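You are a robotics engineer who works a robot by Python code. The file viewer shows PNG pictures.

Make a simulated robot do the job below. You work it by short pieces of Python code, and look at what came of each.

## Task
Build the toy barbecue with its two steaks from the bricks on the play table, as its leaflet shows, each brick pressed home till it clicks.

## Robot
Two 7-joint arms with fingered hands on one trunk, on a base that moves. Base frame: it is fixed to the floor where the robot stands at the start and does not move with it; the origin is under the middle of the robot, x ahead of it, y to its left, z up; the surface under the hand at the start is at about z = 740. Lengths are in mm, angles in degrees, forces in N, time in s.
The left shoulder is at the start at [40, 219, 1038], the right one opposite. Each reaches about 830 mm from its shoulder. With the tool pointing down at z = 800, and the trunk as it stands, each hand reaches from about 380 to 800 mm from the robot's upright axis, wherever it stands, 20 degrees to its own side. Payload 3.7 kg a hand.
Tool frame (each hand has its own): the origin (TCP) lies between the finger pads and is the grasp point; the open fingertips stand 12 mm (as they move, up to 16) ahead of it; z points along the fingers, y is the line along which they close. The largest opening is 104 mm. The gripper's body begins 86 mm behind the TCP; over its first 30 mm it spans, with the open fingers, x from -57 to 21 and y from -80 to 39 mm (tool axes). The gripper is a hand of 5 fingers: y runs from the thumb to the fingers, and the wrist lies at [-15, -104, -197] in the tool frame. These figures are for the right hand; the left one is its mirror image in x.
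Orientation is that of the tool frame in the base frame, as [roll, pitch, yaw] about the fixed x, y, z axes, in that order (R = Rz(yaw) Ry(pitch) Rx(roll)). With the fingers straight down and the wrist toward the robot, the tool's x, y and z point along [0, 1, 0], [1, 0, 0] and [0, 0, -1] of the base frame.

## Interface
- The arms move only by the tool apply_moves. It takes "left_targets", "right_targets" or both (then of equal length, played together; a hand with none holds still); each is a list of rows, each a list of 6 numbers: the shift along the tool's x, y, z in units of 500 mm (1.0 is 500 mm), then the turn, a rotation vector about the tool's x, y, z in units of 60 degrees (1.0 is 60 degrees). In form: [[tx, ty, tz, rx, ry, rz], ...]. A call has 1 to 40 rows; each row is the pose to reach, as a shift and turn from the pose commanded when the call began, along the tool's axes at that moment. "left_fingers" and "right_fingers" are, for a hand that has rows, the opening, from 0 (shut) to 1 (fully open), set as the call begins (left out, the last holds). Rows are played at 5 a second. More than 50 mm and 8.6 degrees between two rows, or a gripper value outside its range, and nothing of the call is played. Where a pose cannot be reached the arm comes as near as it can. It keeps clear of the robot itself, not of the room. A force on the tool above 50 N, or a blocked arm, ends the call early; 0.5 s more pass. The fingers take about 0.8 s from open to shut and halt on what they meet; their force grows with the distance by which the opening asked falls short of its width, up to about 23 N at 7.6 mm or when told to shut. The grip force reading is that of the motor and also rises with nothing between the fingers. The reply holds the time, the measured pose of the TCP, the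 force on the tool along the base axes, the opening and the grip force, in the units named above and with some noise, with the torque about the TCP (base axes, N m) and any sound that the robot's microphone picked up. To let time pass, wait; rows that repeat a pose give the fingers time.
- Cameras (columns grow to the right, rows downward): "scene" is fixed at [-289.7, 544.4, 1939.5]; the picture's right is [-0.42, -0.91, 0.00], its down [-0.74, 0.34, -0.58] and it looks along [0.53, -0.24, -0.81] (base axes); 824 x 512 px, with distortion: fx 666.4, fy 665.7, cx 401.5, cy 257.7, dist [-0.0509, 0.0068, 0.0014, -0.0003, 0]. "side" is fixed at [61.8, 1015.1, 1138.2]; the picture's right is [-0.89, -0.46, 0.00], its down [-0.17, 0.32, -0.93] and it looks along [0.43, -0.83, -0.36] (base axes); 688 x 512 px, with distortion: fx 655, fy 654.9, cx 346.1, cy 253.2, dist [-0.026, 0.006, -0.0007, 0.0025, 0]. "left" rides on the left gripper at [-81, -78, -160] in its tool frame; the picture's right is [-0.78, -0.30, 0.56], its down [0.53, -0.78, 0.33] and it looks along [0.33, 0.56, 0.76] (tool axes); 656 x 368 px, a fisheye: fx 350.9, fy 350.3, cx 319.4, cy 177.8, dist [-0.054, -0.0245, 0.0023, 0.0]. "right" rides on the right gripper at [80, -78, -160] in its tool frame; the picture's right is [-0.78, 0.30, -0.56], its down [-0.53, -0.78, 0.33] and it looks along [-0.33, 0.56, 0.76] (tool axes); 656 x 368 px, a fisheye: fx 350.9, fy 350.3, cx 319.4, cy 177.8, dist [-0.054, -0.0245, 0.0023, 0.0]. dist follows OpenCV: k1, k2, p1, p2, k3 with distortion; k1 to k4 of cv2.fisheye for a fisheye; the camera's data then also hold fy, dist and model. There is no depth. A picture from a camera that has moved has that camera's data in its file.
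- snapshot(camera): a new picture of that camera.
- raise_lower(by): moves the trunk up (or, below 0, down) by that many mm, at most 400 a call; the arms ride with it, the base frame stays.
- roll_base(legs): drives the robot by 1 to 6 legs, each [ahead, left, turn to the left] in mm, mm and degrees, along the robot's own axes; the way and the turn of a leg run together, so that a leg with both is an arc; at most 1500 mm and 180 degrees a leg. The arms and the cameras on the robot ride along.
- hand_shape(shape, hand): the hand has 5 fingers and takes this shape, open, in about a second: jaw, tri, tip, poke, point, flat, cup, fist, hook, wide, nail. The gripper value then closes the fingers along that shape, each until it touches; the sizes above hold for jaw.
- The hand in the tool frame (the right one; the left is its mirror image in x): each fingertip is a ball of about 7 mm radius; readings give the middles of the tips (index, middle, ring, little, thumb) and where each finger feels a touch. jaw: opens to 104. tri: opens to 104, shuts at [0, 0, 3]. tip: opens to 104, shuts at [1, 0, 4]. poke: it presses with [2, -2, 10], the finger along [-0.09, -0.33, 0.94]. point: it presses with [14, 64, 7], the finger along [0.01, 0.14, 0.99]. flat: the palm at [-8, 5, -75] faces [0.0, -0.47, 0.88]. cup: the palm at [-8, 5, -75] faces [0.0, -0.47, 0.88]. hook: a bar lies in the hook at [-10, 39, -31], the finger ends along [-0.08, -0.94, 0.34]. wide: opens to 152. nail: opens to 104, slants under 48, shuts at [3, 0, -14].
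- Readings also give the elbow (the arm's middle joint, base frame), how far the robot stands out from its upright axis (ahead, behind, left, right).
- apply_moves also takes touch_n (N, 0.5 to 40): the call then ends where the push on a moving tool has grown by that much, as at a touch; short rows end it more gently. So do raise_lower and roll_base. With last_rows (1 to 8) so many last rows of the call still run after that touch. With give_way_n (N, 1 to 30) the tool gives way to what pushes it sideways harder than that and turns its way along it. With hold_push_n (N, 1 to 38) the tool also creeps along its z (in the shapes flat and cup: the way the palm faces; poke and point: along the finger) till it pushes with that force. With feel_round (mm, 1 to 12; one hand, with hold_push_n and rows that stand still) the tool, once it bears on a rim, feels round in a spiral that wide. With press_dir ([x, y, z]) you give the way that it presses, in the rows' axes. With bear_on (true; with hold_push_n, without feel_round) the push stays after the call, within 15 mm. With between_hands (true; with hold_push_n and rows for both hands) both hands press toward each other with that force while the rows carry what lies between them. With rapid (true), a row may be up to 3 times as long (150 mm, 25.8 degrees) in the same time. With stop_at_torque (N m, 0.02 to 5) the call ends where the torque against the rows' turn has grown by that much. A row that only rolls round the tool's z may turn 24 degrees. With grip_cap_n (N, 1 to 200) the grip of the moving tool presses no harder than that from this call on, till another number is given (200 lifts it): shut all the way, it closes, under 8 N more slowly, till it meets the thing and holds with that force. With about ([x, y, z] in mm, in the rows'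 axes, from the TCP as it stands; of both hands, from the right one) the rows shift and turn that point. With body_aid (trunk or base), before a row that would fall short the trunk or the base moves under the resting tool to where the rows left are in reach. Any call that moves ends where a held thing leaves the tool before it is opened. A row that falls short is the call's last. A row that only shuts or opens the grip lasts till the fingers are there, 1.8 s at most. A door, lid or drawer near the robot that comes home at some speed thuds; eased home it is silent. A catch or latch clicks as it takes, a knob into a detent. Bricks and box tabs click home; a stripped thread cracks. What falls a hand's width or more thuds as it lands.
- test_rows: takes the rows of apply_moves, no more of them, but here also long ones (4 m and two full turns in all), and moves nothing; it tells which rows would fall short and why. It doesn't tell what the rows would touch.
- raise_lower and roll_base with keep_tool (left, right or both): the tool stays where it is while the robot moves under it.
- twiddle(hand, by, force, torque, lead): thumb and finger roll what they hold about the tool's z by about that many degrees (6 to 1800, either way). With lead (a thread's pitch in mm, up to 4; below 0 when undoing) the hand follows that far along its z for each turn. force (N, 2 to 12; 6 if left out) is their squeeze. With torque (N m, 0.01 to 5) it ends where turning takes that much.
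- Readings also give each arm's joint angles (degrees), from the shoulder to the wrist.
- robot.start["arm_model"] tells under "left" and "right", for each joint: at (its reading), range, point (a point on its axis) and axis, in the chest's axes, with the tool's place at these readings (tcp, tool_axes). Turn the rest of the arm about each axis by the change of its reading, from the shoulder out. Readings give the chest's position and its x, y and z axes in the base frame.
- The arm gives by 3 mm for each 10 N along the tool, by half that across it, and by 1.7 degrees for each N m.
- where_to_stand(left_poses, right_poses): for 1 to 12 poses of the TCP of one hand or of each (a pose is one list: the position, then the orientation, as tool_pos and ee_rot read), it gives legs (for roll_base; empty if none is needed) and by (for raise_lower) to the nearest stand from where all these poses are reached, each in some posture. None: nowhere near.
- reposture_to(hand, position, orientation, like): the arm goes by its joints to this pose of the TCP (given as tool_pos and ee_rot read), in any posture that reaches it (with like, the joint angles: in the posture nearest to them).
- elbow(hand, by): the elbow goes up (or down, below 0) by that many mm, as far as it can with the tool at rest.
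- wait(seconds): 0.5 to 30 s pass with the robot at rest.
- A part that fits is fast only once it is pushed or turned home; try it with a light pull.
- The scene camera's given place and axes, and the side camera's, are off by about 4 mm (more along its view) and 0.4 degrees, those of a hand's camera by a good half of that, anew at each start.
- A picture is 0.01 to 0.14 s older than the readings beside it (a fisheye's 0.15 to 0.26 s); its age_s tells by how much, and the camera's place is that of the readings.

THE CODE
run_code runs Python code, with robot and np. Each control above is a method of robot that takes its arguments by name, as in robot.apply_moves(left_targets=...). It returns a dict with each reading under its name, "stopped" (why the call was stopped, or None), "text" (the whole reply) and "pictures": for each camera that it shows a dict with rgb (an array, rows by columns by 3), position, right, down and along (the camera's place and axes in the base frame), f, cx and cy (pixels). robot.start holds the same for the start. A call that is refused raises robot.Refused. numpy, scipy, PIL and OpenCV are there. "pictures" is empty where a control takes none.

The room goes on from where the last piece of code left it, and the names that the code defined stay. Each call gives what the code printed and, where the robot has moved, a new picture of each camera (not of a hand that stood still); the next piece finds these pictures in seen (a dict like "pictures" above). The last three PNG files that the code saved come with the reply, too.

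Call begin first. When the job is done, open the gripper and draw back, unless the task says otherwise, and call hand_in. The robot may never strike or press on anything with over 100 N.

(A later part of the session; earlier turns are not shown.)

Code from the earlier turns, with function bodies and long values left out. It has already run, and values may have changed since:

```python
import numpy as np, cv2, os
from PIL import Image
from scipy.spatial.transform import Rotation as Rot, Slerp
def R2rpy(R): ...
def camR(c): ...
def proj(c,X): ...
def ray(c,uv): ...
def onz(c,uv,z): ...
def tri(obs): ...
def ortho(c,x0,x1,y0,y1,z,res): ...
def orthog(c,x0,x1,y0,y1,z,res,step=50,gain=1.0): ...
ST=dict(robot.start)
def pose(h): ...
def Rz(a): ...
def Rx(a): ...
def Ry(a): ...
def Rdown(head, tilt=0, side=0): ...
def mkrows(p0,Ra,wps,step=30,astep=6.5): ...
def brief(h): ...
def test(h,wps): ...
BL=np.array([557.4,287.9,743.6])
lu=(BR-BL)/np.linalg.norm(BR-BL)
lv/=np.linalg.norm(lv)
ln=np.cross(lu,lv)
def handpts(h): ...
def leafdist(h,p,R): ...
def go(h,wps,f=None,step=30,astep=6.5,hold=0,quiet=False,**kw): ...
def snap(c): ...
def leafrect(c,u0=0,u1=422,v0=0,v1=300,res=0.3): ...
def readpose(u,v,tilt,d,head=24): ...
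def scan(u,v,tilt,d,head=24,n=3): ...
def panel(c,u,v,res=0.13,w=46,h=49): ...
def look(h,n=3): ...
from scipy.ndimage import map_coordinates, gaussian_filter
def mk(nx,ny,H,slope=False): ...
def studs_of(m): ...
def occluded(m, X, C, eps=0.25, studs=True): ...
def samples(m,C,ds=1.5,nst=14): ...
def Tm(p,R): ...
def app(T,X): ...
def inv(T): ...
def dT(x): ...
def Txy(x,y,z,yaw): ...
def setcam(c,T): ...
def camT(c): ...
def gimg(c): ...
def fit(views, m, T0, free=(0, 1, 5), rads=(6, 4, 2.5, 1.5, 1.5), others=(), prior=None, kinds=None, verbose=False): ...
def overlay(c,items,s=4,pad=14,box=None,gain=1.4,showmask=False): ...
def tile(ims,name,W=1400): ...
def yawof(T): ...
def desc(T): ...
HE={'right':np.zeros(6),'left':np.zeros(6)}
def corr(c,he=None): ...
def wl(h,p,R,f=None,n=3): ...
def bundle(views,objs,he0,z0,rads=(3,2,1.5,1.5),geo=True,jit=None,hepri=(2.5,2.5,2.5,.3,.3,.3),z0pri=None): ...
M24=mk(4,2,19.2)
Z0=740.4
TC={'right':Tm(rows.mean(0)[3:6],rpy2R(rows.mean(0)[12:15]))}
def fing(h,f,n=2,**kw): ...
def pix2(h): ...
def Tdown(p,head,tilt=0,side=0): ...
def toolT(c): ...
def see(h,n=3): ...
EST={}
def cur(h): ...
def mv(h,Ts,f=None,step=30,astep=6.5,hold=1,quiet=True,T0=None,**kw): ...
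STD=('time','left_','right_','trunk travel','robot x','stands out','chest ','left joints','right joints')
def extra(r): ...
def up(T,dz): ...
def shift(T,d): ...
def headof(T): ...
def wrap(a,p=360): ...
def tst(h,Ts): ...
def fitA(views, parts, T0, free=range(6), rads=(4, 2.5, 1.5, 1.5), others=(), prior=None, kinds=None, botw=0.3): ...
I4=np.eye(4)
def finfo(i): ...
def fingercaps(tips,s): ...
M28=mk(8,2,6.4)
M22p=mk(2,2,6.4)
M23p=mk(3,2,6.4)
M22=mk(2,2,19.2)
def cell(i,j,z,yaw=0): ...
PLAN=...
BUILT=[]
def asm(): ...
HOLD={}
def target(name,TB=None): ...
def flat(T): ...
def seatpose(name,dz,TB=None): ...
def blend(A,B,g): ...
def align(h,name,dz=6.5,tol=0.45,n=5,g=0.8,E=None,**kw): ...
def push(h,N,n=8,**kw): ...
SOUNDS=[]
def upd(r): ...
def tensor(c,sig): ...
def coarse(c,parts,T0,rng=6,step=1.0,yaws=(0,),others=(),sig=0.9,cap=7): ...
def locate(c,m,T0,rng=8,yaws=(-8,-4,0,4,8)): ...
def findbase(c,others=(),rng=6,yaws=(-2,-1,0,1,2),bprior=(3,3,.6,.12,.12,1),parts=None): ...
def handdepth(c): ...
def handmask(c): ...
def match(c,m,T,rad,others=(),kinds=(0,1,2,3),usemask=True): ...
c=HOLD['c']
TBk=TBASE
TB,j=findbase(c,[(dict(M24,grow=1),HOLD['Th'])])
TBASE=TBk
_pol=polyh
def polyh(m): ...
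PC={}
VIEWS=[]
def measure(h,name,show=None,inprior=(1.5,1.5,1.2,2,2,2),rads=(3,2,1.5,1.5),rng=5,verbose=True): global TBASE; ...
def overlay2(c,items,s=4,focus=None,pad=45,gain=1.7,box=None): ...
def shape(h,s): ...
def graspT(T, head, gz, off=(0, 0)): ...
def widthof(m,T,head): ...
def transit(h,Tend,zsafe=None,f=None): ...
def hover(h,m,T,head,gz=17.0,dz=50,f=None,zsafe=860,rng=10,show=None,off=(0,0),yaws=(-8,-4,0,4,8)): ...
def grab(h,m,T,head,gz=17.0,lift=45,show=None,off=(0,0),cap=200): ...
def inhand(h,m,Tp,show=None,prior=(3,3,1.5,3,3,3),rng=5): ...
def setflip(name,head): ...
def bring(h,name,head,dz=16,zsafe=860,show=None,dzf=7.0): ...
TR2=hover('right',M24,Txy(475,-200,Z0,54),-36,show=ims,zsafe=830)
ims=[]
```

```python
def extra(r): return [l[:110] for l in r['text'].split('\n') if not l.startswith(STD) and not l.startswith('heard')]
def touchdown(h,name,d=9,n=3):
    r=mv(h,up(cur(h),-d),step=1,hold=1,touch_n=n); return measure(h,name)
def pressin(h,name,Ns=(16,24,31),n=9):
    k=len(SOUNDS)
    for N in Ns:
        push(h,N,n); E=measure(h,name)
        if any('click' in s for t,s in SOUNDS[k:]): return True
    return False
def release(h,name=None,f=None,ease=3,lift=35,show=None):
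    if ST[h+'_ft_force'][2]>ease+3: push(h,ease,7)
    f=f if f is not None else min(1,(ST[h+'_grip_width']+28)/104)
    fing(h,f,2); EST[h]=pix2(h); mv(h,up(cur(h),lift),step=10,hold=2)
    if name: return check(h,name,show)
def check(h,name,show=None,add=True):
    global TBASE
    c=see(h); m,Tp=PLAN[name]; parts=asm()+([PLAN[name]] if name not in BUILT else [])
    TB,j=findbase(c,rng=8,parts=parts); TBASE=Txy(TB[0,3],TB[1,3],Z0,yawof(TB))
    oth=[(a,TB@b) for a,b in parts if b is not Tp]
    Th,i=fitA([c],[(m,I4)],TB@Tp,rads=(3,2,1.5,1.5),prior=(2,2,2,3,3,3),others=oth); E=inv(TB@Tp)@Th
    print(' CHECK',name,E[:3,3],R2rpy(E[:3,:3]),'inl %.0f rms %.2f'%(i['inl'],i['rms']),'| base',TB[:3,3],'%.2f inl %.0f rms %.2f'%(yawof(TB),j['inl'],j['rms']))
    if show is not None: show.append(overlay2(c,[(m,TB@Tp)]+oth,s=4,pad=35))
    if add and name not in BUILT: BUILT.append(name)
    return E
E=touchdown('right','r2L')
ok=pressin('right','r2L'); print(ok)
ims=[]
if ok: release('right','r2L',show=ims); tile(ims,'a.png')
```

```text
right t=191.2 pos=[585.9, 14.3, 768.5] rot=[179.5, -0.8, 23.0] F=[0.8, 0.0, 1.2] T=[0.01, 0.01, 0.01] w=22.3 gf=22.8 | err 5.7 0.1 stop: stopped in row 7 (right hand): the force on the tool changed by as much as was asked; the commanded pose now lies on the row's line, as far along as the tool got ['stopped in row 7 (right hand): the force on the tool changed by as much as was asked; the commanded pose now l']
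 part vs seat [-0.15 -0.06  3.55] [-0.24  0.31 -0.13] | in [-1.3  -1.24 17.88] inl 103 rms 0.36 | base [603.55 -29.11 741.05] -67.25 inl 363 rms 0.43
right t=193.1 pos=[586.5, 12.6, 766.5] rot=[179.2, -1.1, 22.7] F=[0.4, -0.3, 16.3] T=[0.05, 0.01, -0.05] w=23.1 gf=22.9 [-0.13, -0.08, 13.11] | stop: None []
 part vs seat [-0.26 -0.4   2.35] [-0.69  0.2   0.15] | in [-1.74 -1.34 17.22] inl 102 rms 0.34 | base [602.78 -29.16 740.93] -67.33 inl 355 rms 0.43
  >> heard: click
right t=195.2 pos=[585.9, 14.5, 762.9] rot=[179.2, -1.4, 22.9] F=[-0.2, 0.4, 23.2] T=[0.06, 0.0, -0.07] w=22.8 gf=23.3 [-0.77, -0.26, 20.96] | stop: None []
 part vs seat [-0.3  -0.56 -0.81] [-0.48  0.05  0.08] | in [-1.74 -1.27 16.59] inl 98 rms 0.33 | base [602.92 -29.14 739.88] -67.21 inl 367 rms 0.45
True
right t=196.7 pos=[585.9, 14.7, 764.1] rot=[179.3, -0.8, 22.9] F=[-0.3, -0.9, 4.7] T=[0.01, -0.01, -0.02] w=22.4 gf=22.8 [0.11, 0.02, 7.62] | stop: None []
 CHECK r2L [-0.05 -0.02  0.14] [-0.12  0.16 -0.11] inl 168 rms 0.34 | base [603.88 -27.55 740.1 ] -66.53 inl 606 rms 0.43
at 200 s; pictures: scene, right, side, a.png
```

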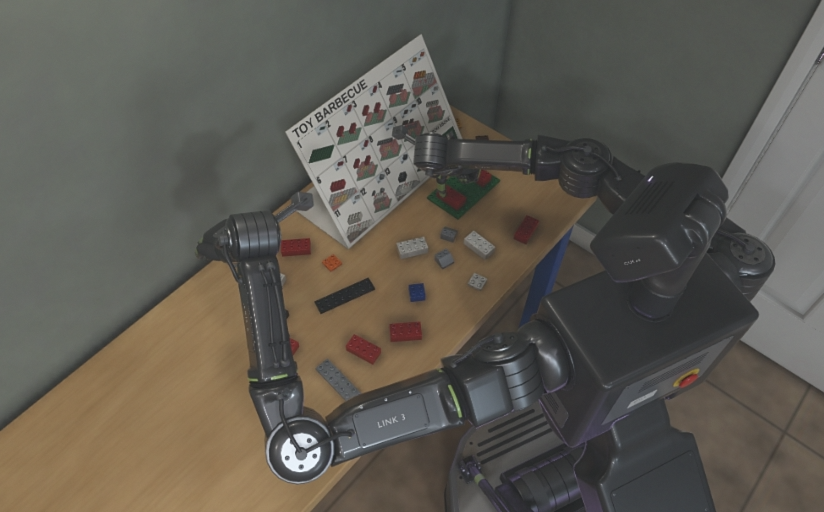

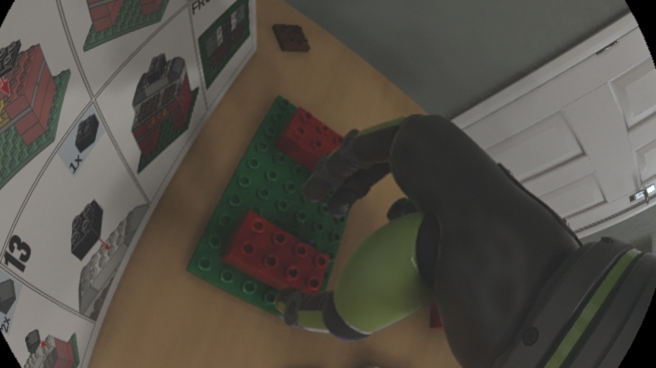

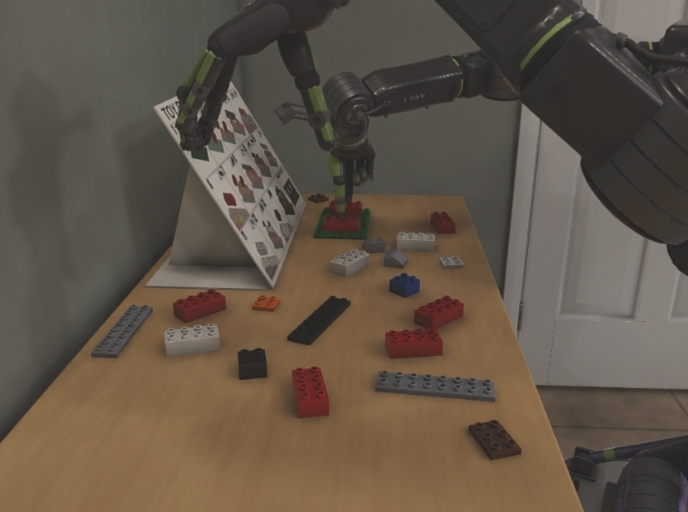

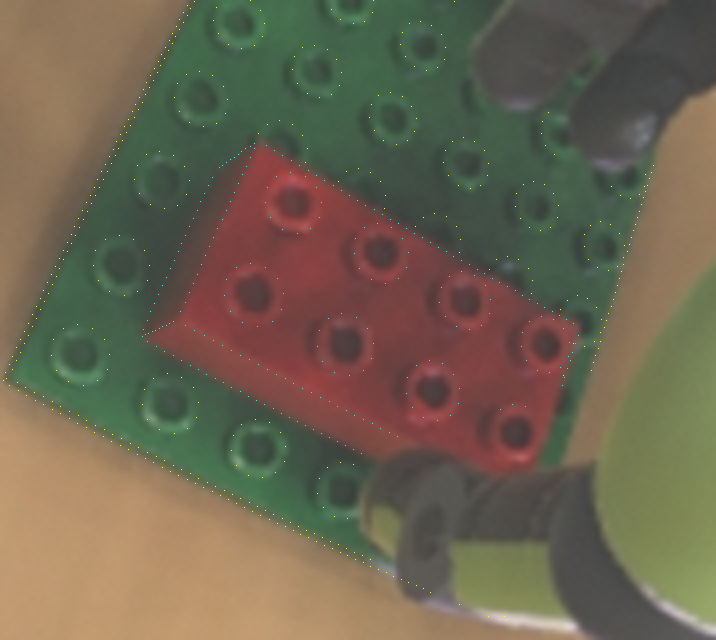

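```python
PARK={'right':Tdown([520,-300,900],-20),'left':Tdown([400,480,960],25)}
transit('right',PARK['right'],880)
shape('left','tri')
CALL=[]
def clear(h,T): 
    H=app(T,handpts(h)); return leafdist(h,T[:3,3],T[:3,:3])[:,2].min(),H[:,2].min()
Ts=[Tdown([480,220,860],20),Tdown([500,120,830],40),Tdown([560,60,850],20),Tdown([560,40,850],0,15),Tdown([540,60,850],60),Tdown([560,30,850],-15,0,-15),Tdown([520,80,950],20),Tdown([560,50,850],30,20,10),Tdown([450,110,830],10,-5,15),Tdown([470,220,830],60,10,0)]
for T in Ts:
    t=tst('left',T); print(np.round(clear('left',T)),t[:160])
for hd in (22.7,112.7,-67.3): print(hd,tst('left',[Tdown([600,-20,860],hd),Tdown([624,-72,780],hd)])[:300])
```

```text
[ 80. 849.] every row is in reach
[ 87. 819.] every row is in reach
[ 69. 839.] every row is in reach
[ 83. 824.] every row is in reach
[ 94. 839.] every row is in reach
[ 71. 836.] every row is in reach
[144. 939.] every row is in reach
[ 85. 819.] every row is in reach
[127. 813.] every row is in reach
[ 87. 810.] every row is in reach
22.7 every row is in reach
112.7 left hand would fall short: row 9, 10, 11, 12 (row 9: joint 2, 6 at its end (1 is at the shoulder); short by 12.0 mm and 2.0 degrees; no clear posture reaches the last pose from here; it does with the base 141.0 mm ahead and -141.0 to the left; with body_aid the robot looks for a place from which th
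-67.3 every row is in reach
at 204 s; pictures: scene, right, side
```

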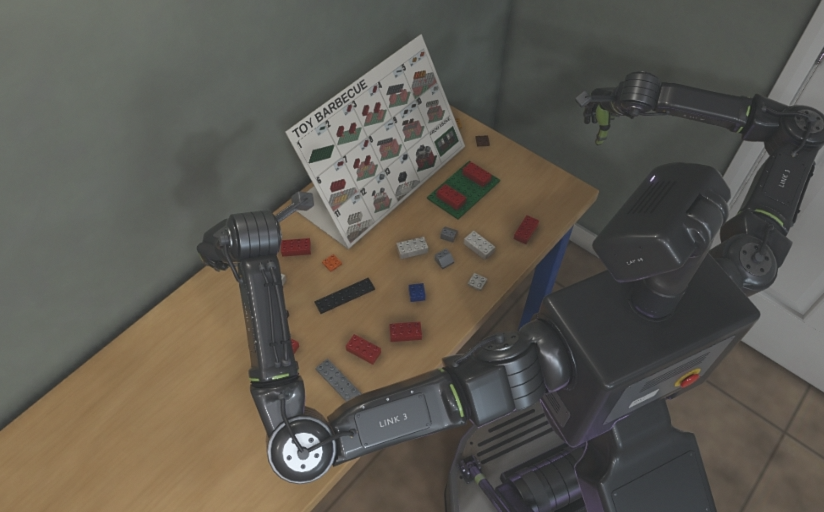

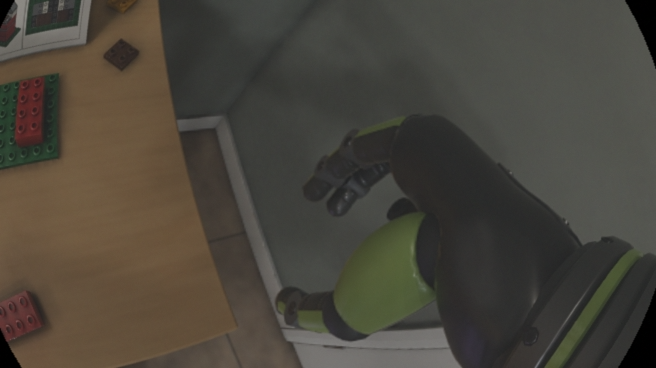

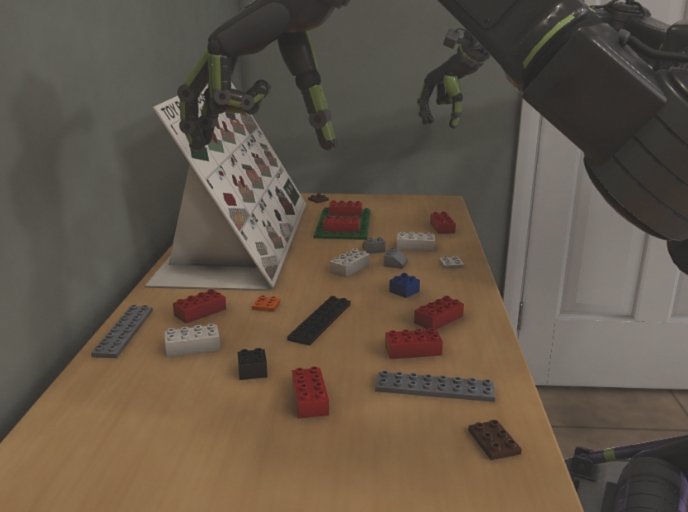

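```python
EST.pop('left',None)
for T in Ts:
    mv('left',T,f=0.8,hold=4); CALL.append(look('left',4)); print(ST['left_elbow'],end=' ')
TC['left']=Tm(np.mean([(inv(Tm(c['tp'],c['tR']))@camT(c))[:3,3] for c in CALL],0),Rot.from_matrix([c['tR'].T@camR(c) for c in CALL]).mean().as_matrix()); print(desc(TC['left']))
TW1=Txy(493.5,159.3,Z0,81.4);TW2=Txy(437.8,20.7,Z0,20.3)
ims=[]
for c in CALL:
    for nm,parts,T0 in (('base',asm(),TBASE),('W1',[(M24,I4)],TW1),('W2',[(M24,I4)],TW2)):
        uv=proj(c,T0[:3,3])[0]
        if not(10<uv[0]<640 and 10<uv[1]<358) or handmask(c)[int(uv[1]),int(uv[0])]: continue
        T=coarse(c,parts,T0,8,1.0,(0,),sig=1.0); T,i=fitA([c],parts,T,free=(0,1,5),rads=(3,2,1.5)); print(nm,i['x'][:2]*0+(T[:2,3]-T0[:2,3]),'%.1f inl %.0f rms %.2f'%(yawof(T)-yawof(T0),i['inl'],i['rms']),end=' | ')
        c.setdefault('obs',[]).append((nm,parts,T0,T))
    print()
c=CALL[2]; tile([overlay2(c,[(a,c['obs'][0][3]@b) for a,b in asm()],3,box=(200,0,656,368),gain=1.4)],'a.png')
```

```text
[248.2, 439.1, 944.5] [330.1, 343.9, 992.8] [343.5, 310.3, 1020.0] [332.3, 340.5, 1017.8] [355.3, 248.1, 1060.7] [320.3, 371.2, 1042.7] [323.0, 336.4, 1128.8] [354.4, 225.5, 1082.0] [327.5, 346.6, 1091.6] [312.2, 372.6, 1114.4] xyz=[ -81.08  -78.58 -159.2 ] rpy=[  23.54  -33.83 -159.12]
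base [-3.26  3.53] -0.4 inl 433 rms 0.56 | W1 [-1.25  2.66] -0.1 inl 207 rms 0.44 | W2 [-0.96  4.08] 0.5 inl 124 rms 0.50 | 
base [-3.2   0.68] -0.7 inl 555 rms 0.63 | W1 [-0.47 -0.15] -0.0 inl 173 rms 0.47 | 
base [-1.23  0.92] -0.3 inl 347 rms 0.70 | W1 [ 1.36 -1.14] -0.2 inl 74 rms 0.51 | 
base [-2.03  0.36] -0.3 inl 388 rms 0.64 | 
base [-1.72 -0.39] -0.4 inl 466 rms 0.68 | W1 [ 0.49 -2.4 ] 0.1 inl 80 rms 0.53 | 
base [-1.11 -0.1 ] -0.3 inl 307 rms 0.71 | 
base [-2.23  1.52] -0.4 inl 565 rms 0.55 | W1 [-0.16  1.02] -0.3 inl 109 rms 0.50 | W2 [-0.43  2.21] -0.2 inl 119 rms 0.51 | 
base [-2.55  0.66] -0.1 inl 395 rms 0.68 | W1 [ 0.02 -2.73] -0.1 inl 56 rms 0.56 | 
W1 [-1.57 -1.07] -0.6 inl 161 rms 0.54 | W2 [-1.27  0.75] 0.0 inl 177 rms 0.55 | 
W1 [-1.66 -0.76] -0.3 inl 129 rms 0.61 |
at 228 s; pictures: scene, left, side, a.png
```

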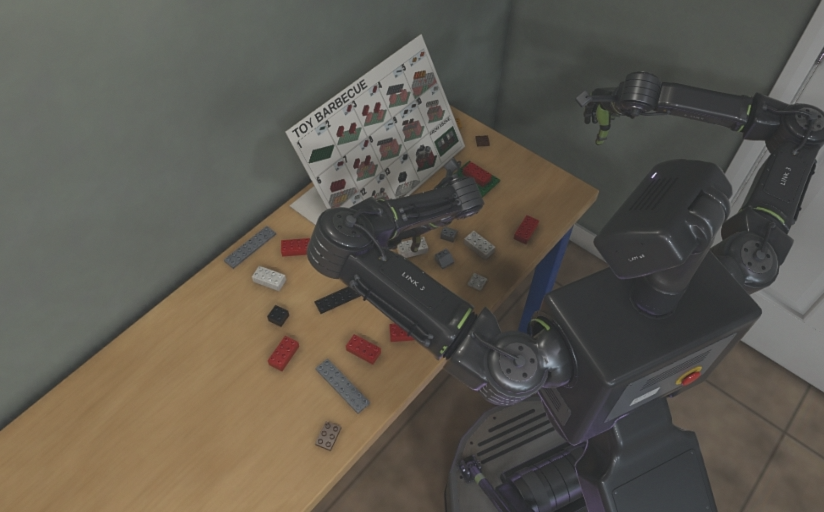

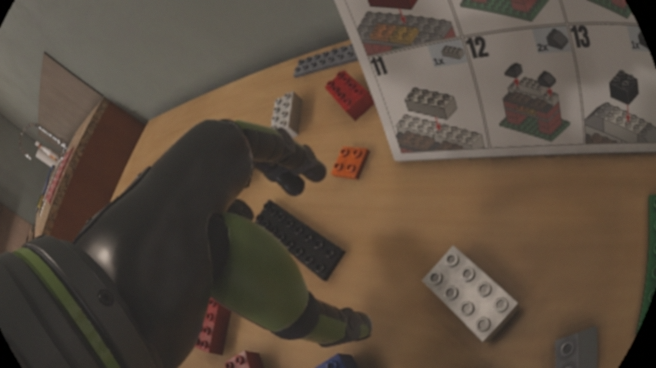

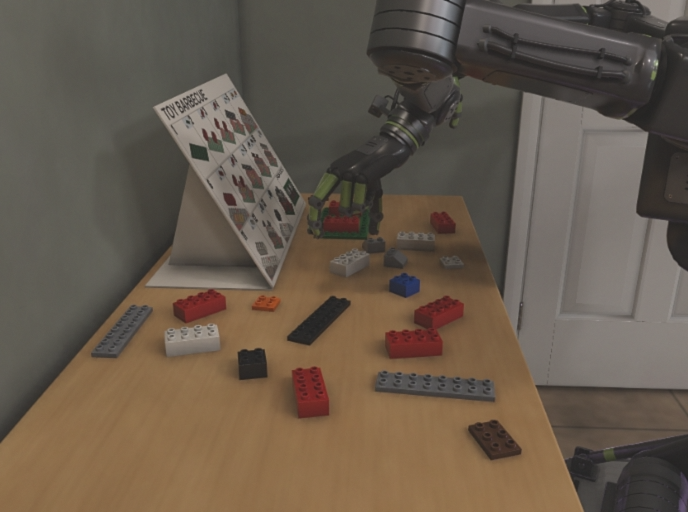

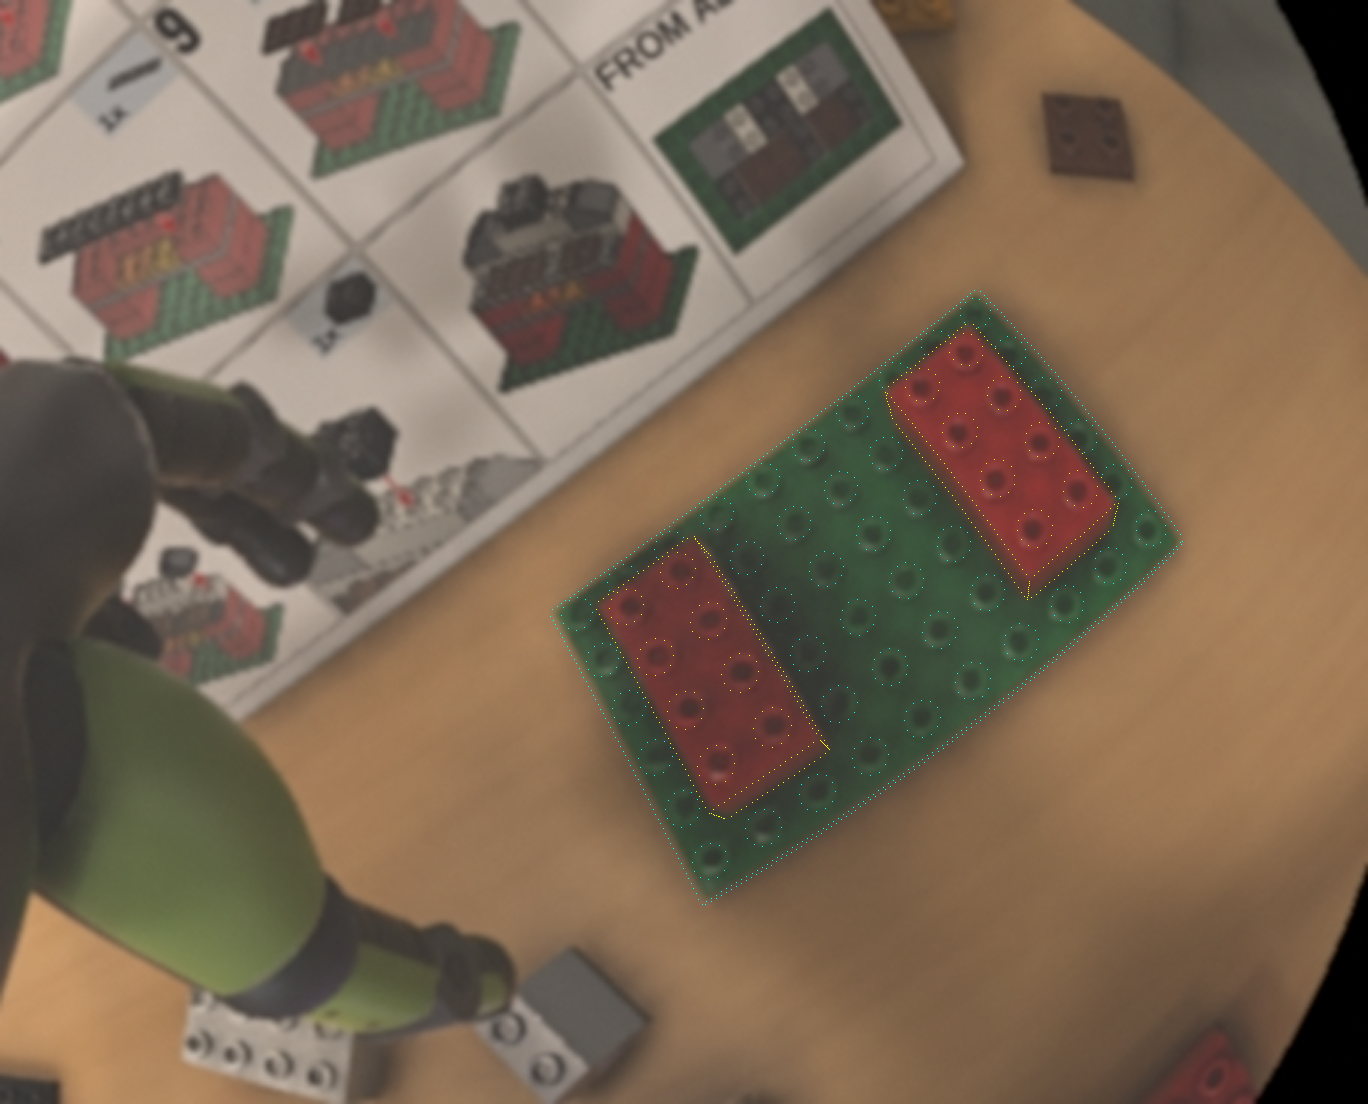

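```python
def calib(views,groups,he,rads=(4,3,2,1.5,1.5,1.5),jit=(.6,.6,.6,.08,.08,.08),opri=(.7,.7,.3,.3)):
    nv=len(views); no=len(groups); x=np.r_[he,np.zeros(4*no+6*nv)]
    def cams(x): return [setcam(c,Tm(c['pos0'],c['R0'])@dT(x[:6])@dT(x[6+4*no+6*v:12+4*no+6*v])) for v,c in enumerate(views)]
    def oT(x,o): q=x[6+4*o:10+4*o]; return groups[o][1]@Txy(q[0],q[1],q[2],q[3])
    pri=np.r_[[3,3,3,.4,.4,.4],np.tile(opri,no),np.tile(jit,nv)]
    for c in views: handdepth(c); gimg(c)
    for rad in rads:
        Ms=[]
        for v,c in enumerate(cams(x)):
            for o,(parts,T0) in enumerate(groups):
                T=oT(x,o)
                for k,(m,Tp) in enumerate(parts):
                    Ps,uv,n,w,K=match(c,m,T@Tp,rad,[(a,T@b) for j,(a,b) in enumerate(parts) if j!=k],(0,1) if rad>3 else (0,1,2,3))
                    if len(Ps)>60: Ms.append((v,o,app(Tp,Ps),uv,n,w))
        def res(x):
            cs=cams(x); return np.concatenate([((proj(cs[v],app(oT(x,o),Ps))-uv)*n).sum(1) for v,o,Ps,uv,n,w in Ms])
        w=np.concatenate([M[5] for M in Ms])
        for sig in (rad*0.6,0.5,0.4):
            e=res(x); W=np.sqrt(w/(1+(e/sig)**2)); Jm=np.stack([(res(x+1e-3*np.eye(len(x))[k])-e)/1e-3*W for k in range(len(x))],1)
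            Hs=Jm.T@Jm+np.diag(1/pri**2); x=x-np.linalg.solve(Hs,Jm.T@(e*W)+x/pri**2)
        e=res(x); print(x[:6],x[6:6+4*no],'rms %.2f'%np.sqrt((w*np.minimum(e*e,1)).sum()/w.sum()))
    print(np.sqrt(np.diag(np.linalg.inv(Hs)))[:6]); print(x[6+4*no:].reshape(-1,6).std(0))
    return x[:6],cams(x)
hl,cs=calib(CALL,[(asm(),TBASE),([(M24,I4)],TW1),([(M24,I4)],TW2)],np.zeros(6))
HE['left']=hl
A=[inv(Tm(c['tp'],c['tR']))@camT(c) for c in cs]
TC['left']=Tm(np.mean([a[:3,3] for a in A],0),Rot.from_matrix([a[:3,:3] for a in A]).mean().as_matrix()); print(desc(TC['left']),np.std([a[:3,3] for a in A],0))
S=seen['scene'] if 'scene' in seen else snap('scene')
Image.fromarray(orthog(S,50,750,0,700,755,0.6,gain=1.3)).save('a.png')
```

```text
[ 0.18 -1.95 -3.2  -0.03 -0.26 -0.11] [ 0.4  -0.24 -0.32 -0.15  0.2  -0.13 -0.14  0.14  0.26 -0.55  0.31  0.19] rms 0.50
[-0.33 -2.15 -3.12 -0.06 -0.15 -0.12] [ 0.45 -0.22 -0.24 -0.2   0.11 -0.09 -0.1   0.07  0.19 -0.39  0.17  0.19] rms 0.57
[-0.44 -2.21 -3.13 -0.07 -0.14 -0.13] [ 0.44 -0.22 -0.22 -0.2   0.14 -0.04 -0.11  0.07  0.16 -0.39  0.16  0.2 ] rms 0.49
[-0.4  -2.21 -3.14 -0.08 -0.15 -0.14] [ 0.41 -0.18 -0.24 -0.19  0.13 -0.01 -0.09  0.06  0.13 -0.4   0.16  0.23] rms 0.44
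[-0.38 -2.24 -3.12 -0.09 -0.15 -0.14] [ 0.4  -0.15 -0.24 -0.18  0.14 -0.   -0.09  0.07  0.12 -0.4   0.15  0.24] rms 0.44
[-0.37 -2.28 -3.12 -0.09 -0.15 -0.15] [ 0.4  -0.15 -0.23 -0.18  0.15 -0.01 -0.08  0.08  0.12 -0.38  0.13  0.23] rms 0.44
[0.39 0.42 0.33 0.07 0.06 0.08]
[0.43 0.36 0.7  0.04 0.04 0.1 ]
xyz=[ -83.06  -78.43 -162.55] rpy=[  23.57  -33.91 -159.36] [0.89 0.81 0.85]
at 228 s; pictures: a.png
```

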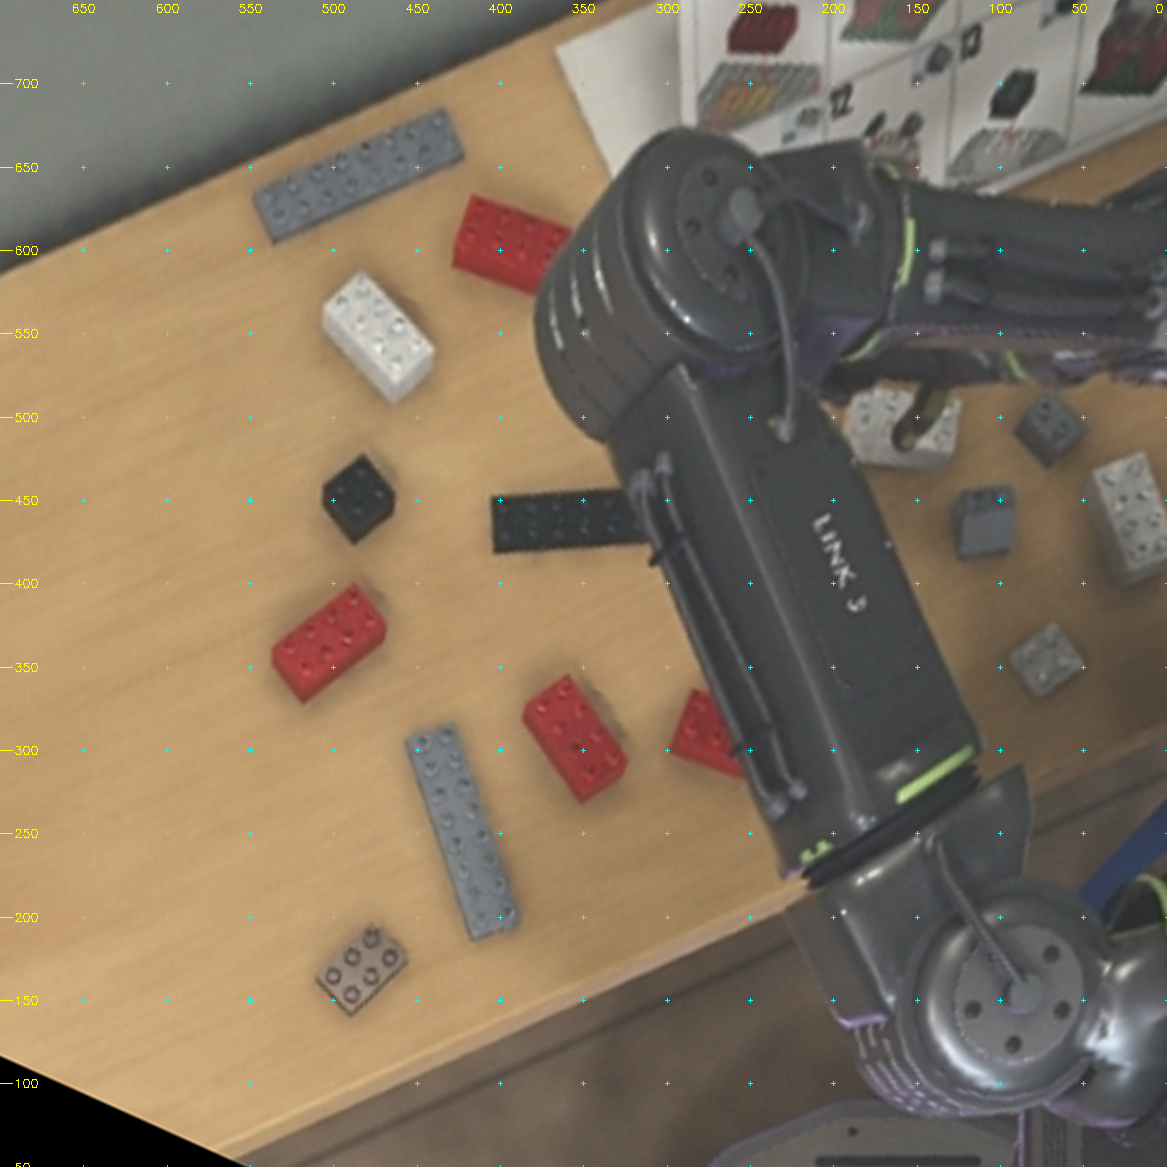

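```python
OBJ=dict(R4=(M24,Txy(604,390,Z0,73)),R5=(M24,Txy(365,503,Z0,-52)),R6=(M24,Txy(307,355,Z0,35)),R7=(M24,Txy(310,260,Z0,70)),R3=(M24,Txy(437,-100,Z0,-54)),
 W1=(M24,TW1),W2=(M24,TW2),W3=(M24,Txy(548,473,Z0,42)),K=(M22,Txy(451,485,Z0,40)),G1=(M28,Txy(647,486,Z0,-67)),G2=(M28,Txy(253,423,Z0,18)),KP=(M28,Txy(441,340,Z0,93)),
 B3=(M23p,Txy(170,483,Z0,-49)),O=(M22p,Txy(535,335,Z0,15)))
EST.pop('left',None)
mv('left',Tdown([420,330,870],35),hold=3)
for k in ('R4','R5','R6','R7','W3','K','G1','G2','KP','B3','O'):
    m,T=OBJ[k]; s=''
    for q in range(-3,4):
        hd=yawof(T)+90*q
        if -70<hd<150:
            Tg=graspT(T,hd,17); t=tst('left',[up(Tg,110),Tg]); s+=' %d(%s):%s'%(hd,'L' if q%2==0 else 'n','ok' if t.startswith('every') else 'NO '+t[t.find('(row'):][:70])
    print(k,s)
```

```text
R4  -17(n):ok 73(L):ok
R5  -52(L):ok 38(n):ok 128(L):ok
R6  -55(n):ok 35(L):NO (row 2: joint 4 at its end (1 is at the shoulder); short by 40.0 mm an 125(n):NO (row 8: joint 3, 7 at its end (1 is at the shoulder); short by 11.0 mm
R7  -20(n):NO (row 3: joint 4 at its end (1 is at the shoulder); short by 5.0 mm and 70(L):ok
W3  -48(n):ok 42(L):ok 132(n):ok
K  -50(n):ok 40(L):ok 130(n):ok
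G1  -66(L):NO (row 8: the arm is stretched; short by 16.0 mm and 5.0 degrees; no cle 23(n):ok 113(L):NO (row 7: the arm is stretched; short by 30.0 mm and 9.0 degrees; no cle
G2  18(L):NO (row 3: joint 4 at its end (1 is at the shoulder); short by 32.0 mm an 108(n):NO (row 6: joint 3, 6 at its end (1 is at the shoulder); short by 7.0 mm 
KP  2(n):ok 92(L):ok
B3  -49(L):ok 40(n):NO (row 2: joint 4 at its end (1 is at the shoulder); short by 7.0 mm and 131(L):NO (row 5: joint 3, 6 at its end (1 is at the shoulder); short by 10.0 mm
O  15(L):ok 105(n):ok
at 230 s; pictures: scene, left, side
```

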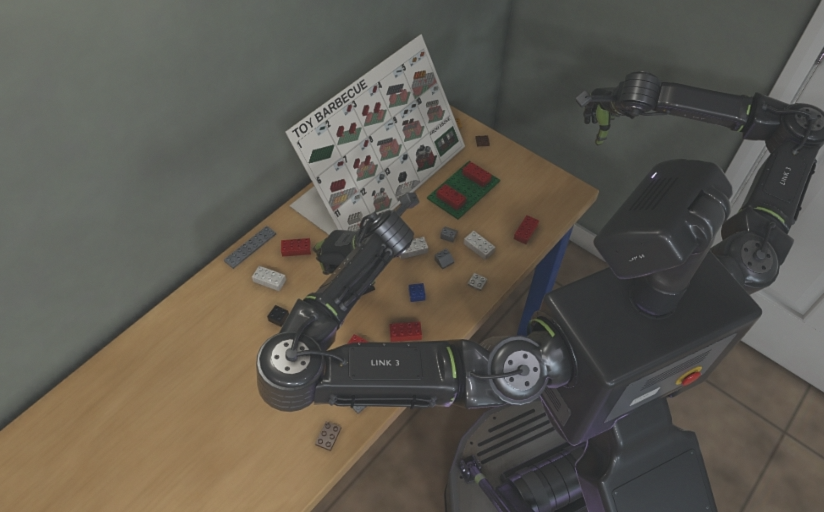

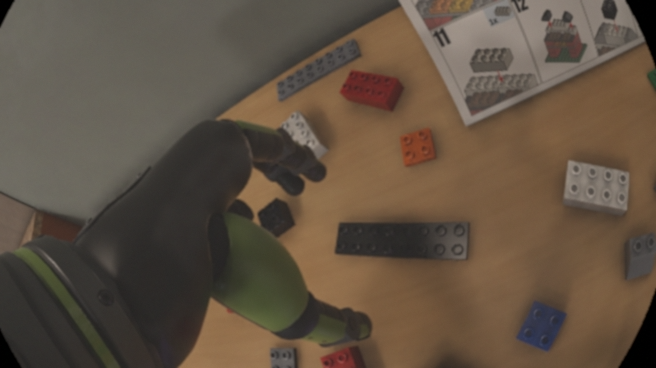

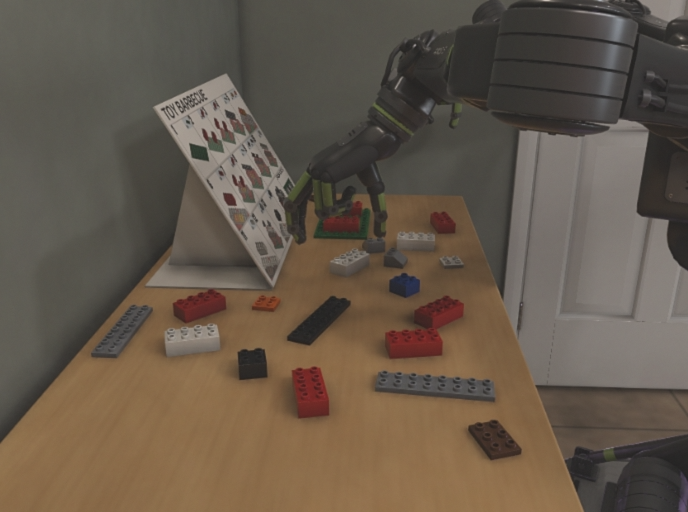

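```python
av=np.array([0.912,0.410,0]); uvv=np.array([0.410,-0.912,0])
def handcloud(h,w=104):
    s=1 if h=='right' else -1; hw=w/2+7
    B=[([8,hw,4],8),([-9,hw,4],8),([0,-hw,3],8),([8,hw+8,-20],10),([-9,hw+8,-20],10),([8,max(hw,40)+6,-45],12),([-9,max(hw,40)+6,-45],12),([0,-hw-6,-22],11),([0,-hw-4,-52],14),
       ([-25,20,-45],14),([-42,18,-52],14),([8,30,-78],16),([-42,25,-80],16),([-17,-10,-100],45),([-15,-55,-145],45),([-15,-104,-197],60),([80,-78,-160],28),([45,-85,-165],20)]
    return np.array([b[0] for b in B],float)*[s,1,1],np.array([b[1] for b in B],float)
def clearance(h,T,w=104):
    Pn,r=handcloud(h,w); X=app(T,Pn); L=np.c_[(X-BL)@lu,(X-BL)@lv,(X-BL)@ln]
    du=np.maximum(0,np.maximum(-L[:,0],L[:,0]-423)); dv=np.maximum(0,np.maximum(-L[:,1],L[:,1]-302)); dn=np.maximum(L[:,2],0)
    return (np.sqrt(du**2+dv**2+dn**2)-r).min(),(822-X@av-r).min()
def pathclear(h,Ts,w=104):
    T0=cur(h); o=[]
    for T in Ts:
        o+=[clearance(h,blend(T0,T,g),w) for g in np.linspace(0.1,1,14)]; T0=T
    return np.min(o,0)
def transit(h,Tend,zsafe=None,f=None,via=(),minc=12):
    T0=cur(h); zs=max(T0[2,3],Tend[2,3]) if zsafe is None else max(zsafe,Tend[2,3]); Ts=[]
    if T0[2,3]<zs-3: Ts.append(up(T0,zs-T0[2,3]))
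    Ts+=list(via); Ts.append(up(Tend,zs-Tend[2,3]))
    if Tend[2,3]<zs-3: Ts.append(Tend)
    cl=pathclear(h,Ts,max(ST[h+'_grip_width']+10,104*(f or 0))); assert cl.min()>minc,cl
    t=tst(h,Ts); assert t.startswith('every'),t
    rows=mkrows(T0[:3,3],T0[:3,:3],[(T[:3,3],T[:3,:3]) for T in Ts],35,7.5)
    if len(rows)>36: mv(h,Ts[:-1],f=f,hold=0,step=40,astep=8); Ts=Ts[-1:]
    return mv(h,Ts,f=f,hold=3,step=35,astep=7.5)
ims=[]
m,T=OBJ['R5']; T=hover('left',m,T,-52,gz=18,show=ims,zsafe=850)
grab('left',m,T,-52,gz=18,show=ims)
tile(ims,'a.png')
```

```text
found xyz=[366.13 502.74 740.4 ] rpy=[  0.     0.   -51.93] inl 143 rms 0.44
 found xyz=[365.84 502.1  740.4 ] rpy=[  0.     0.   -52.05] inl 126 rms 0.46
 before grip xyz=[ 0.65  0.06 18.7 ] rpy=[-179.66   -0.05   89.97]
  left t=238.4 pos=[365.6, 503.1, 759.6] rot=[-180.0, 0.3, 38.0] F=[-0.7, -1.2, 0.2] T=[0.01, 0.0, 0.0] w=54.3 gf=22.6 [[-8.8, 31.8, 3.8], [9.1, 32.0, 4.2], None, None, [-0.2, -31.1, 2.6]]
 in hand xyz=[ 1.43  1.07 19.88] rpy=[-179.6     0.58   89.51] inl 114 rms 0.41 w 53.9 23.2
at 240 s; pictures: scene, left, side, a.png
```

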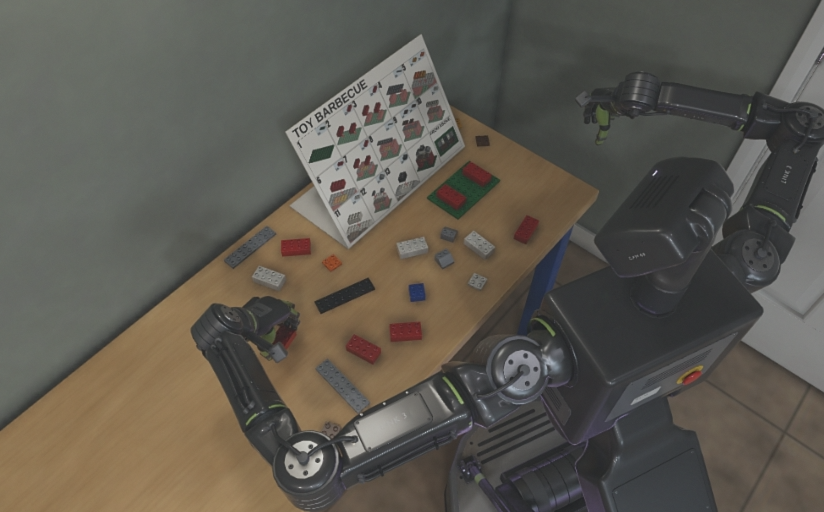

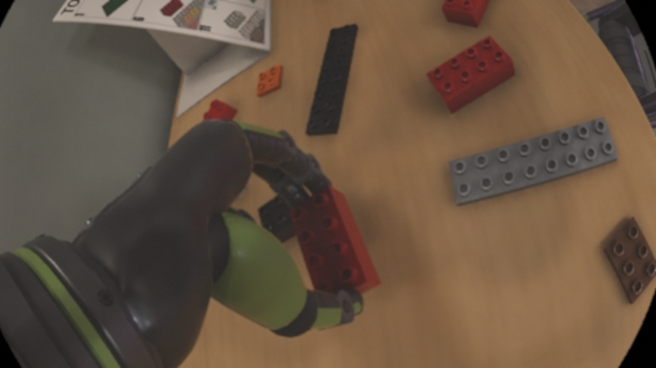

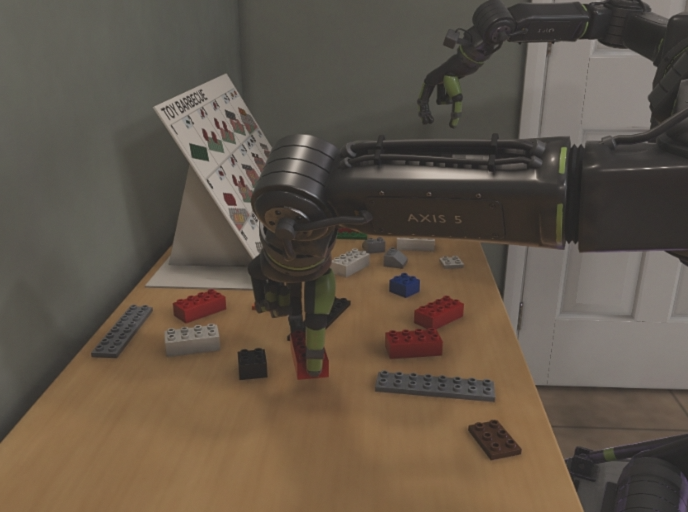

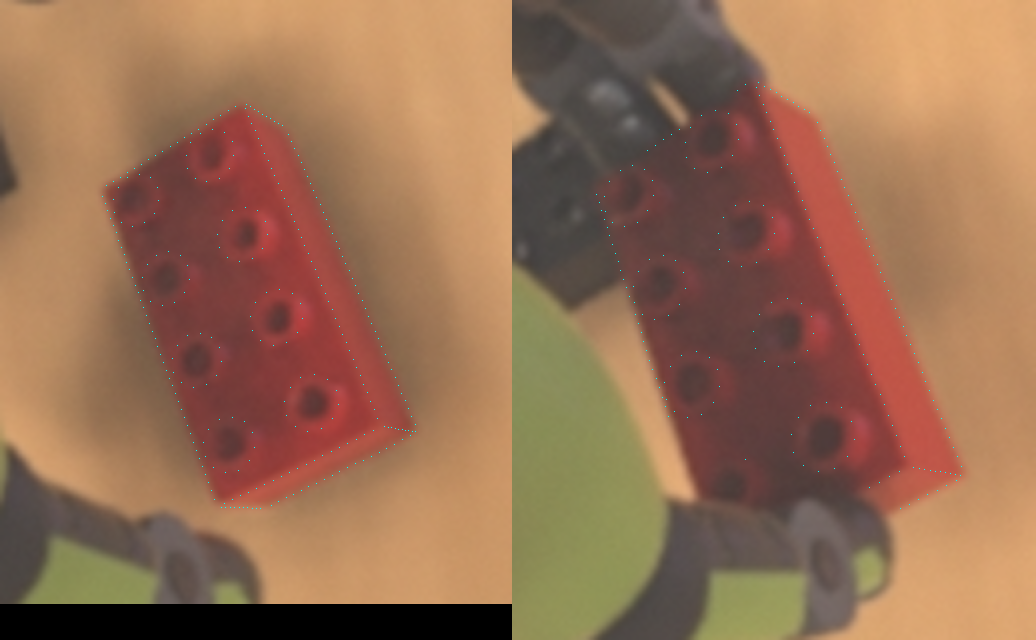

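```python
def inhand(h,m,Tp,show=None,prior=(3,3,0.45,2,2,3),rng=5,dz=-0.4):
    c=see(h,4); Tp=shift(Tp,[0,0,dz]); T=coarse(c,[(m,I4)],c['Tt']@Tp,rng,1.0,(-3,0,3)); T,i=fitA([c],[(m,I4)],T,rads=(3,2,1.5,1.5),prior=prior,botw=1)
    HOLD.update(Tin=inv(c['Tt'])@T,TB=None,c=c); HOLD['Tin0']=HOLD['Tin'].copy(); print(' in hand',desc(HOLD['Tin']),'inl %.0f rms %.2f'%(i['inl'],i['rms']),'w',ST[h+'_grip_width'],ST[h+'_grasp_force'])
    if show is not None: show.append(overlay2(c,[(m,T)],4,pad=20))
    return T
def measure(h,name,show=None,inprior=None,rads=(2.5,2,1.5,1.5),rng=5,verbose=True,contact=False):
    global TBASE
    c=see(h); m=PLAN[name][0]
    inprior=inprior or ((2,2,2,3,3,3) if contact else (.6,.6,.3,.7,.7,.7))
    Th,i=fitA([c],[(m,I4)],c['Tt']@HOLD['Tin' if contact else 'Tin0'],rads=rads,prior=inprior,botw=1)
    TB,j=findbase(c,[(dict(m,grow=1),Th)],rng=rng,yaws=(-1,0,1))
    HOLD.update(Tin=inv(c['Tt'])@Th,TB=TB,c=c,Th=Th); VIEWS.append((name,c,Th,TB))
    if j['rms']<0.56: TBASE=Txy(TB[0,3],TB[1,3],Z0,yawof(TB))
    E=inv(target(name,TB))@Th
    if verbose: print(' part vs seat',E[:3,3],R2rpy(E[:3,:3]),'| in',HOLD['Tin'][:3,3],'inl %.0f rms %.2f'%(i['inl'],i['rms']),'| base',TB[:3,3],'%.2f inl %.0f rms %.2f'%(yawof(TB),j['inl'],j['rms']))
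    if show is not None: show.append(overlay2(c,[(m,Th)]+[(a,TB@b) for a,b in asm()],s=4,focus=(m,Th)))
    return E
def touchdown(h,name,d=9,n=3):
    r=mv(h,up(cur(h),-d),step=1,hold=1,touch_n=n); return measure(h,name,contact=True)
def pressin(h,name,Ns=(16,24,31),n=9):
    k=len(SOUNDS)
    for N in Ns:
        push(h,N,n); E=measure(h,name,contact=True)
        if any('click' in s for t,s in SOUNDS[k:]): return True
    return False
_mv=mv
Tp=HOLD['Tin'].copy(); Tp[2,3]=18.7
inhand('left',M24,Tp)
ims=[]
E=bring('left','r3L',23,show=ims,zsafe=850)
tile(ims,'a.png')
```

```text
in hand xyz=[ 0.92  0.48 18.59] rpy=[-179.56    0.35   89.38] inl 98 rms 0.45 w 53.9 23.2
 part vs seat [-0.73  0.08 16.29] [0.05 0.36 0.19] | in [ 1.05  0.65 18.62] inl 84 rms 0.42 | base [604.33 -25.35 740.42] -66.69 inl 564 rms 0.38
 part vs seat [0.2  1.81 6.83] [ 0.05 -0.26  0.13] | in [ 0.97  0.58 18.62] inl 75 rms 0.44 | base [603.55 -27.52 740.67] -66.64 inl 581 rms 0.36
 part vs seat [0.21 0.94 6.46] [-0.3  -0.18 -0.35] | in [ 1.43  0.59 18.56] inl 63 rms 0.48 | base [603.91 -27.53 739.94] -66.65 inl 542 rms 0.37
 part vs seat [ 0.74 -0.19  7.4 ] [-0.23 -0.16 -0.47] | in [ 1.55  0.57 18.56] inl 82 rms 0.45 | base [604.24 -28.35 740.43] -66.62 inl 588 rms 0.39
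 part vs seat [-0.57 -0.1   7.17] [0.45 0.14 0.63] | in [ 1.04  0.67 18.64] inl 79 rms 0.41 | base [603.74 -28.02 740.11] -66.75 inl 557 rms 0.36
 part vs seat [ 0.11 -0.18  7.13] [-0.2   0.16  0.08] | in [ 1.06  0.69 18.62] inl 82 rms 0.41 | base [603.81 -27.86 740.43] -66.79 inl 574 rms 0.38
at 250 s; pictures: scene, left, side, a.png
```

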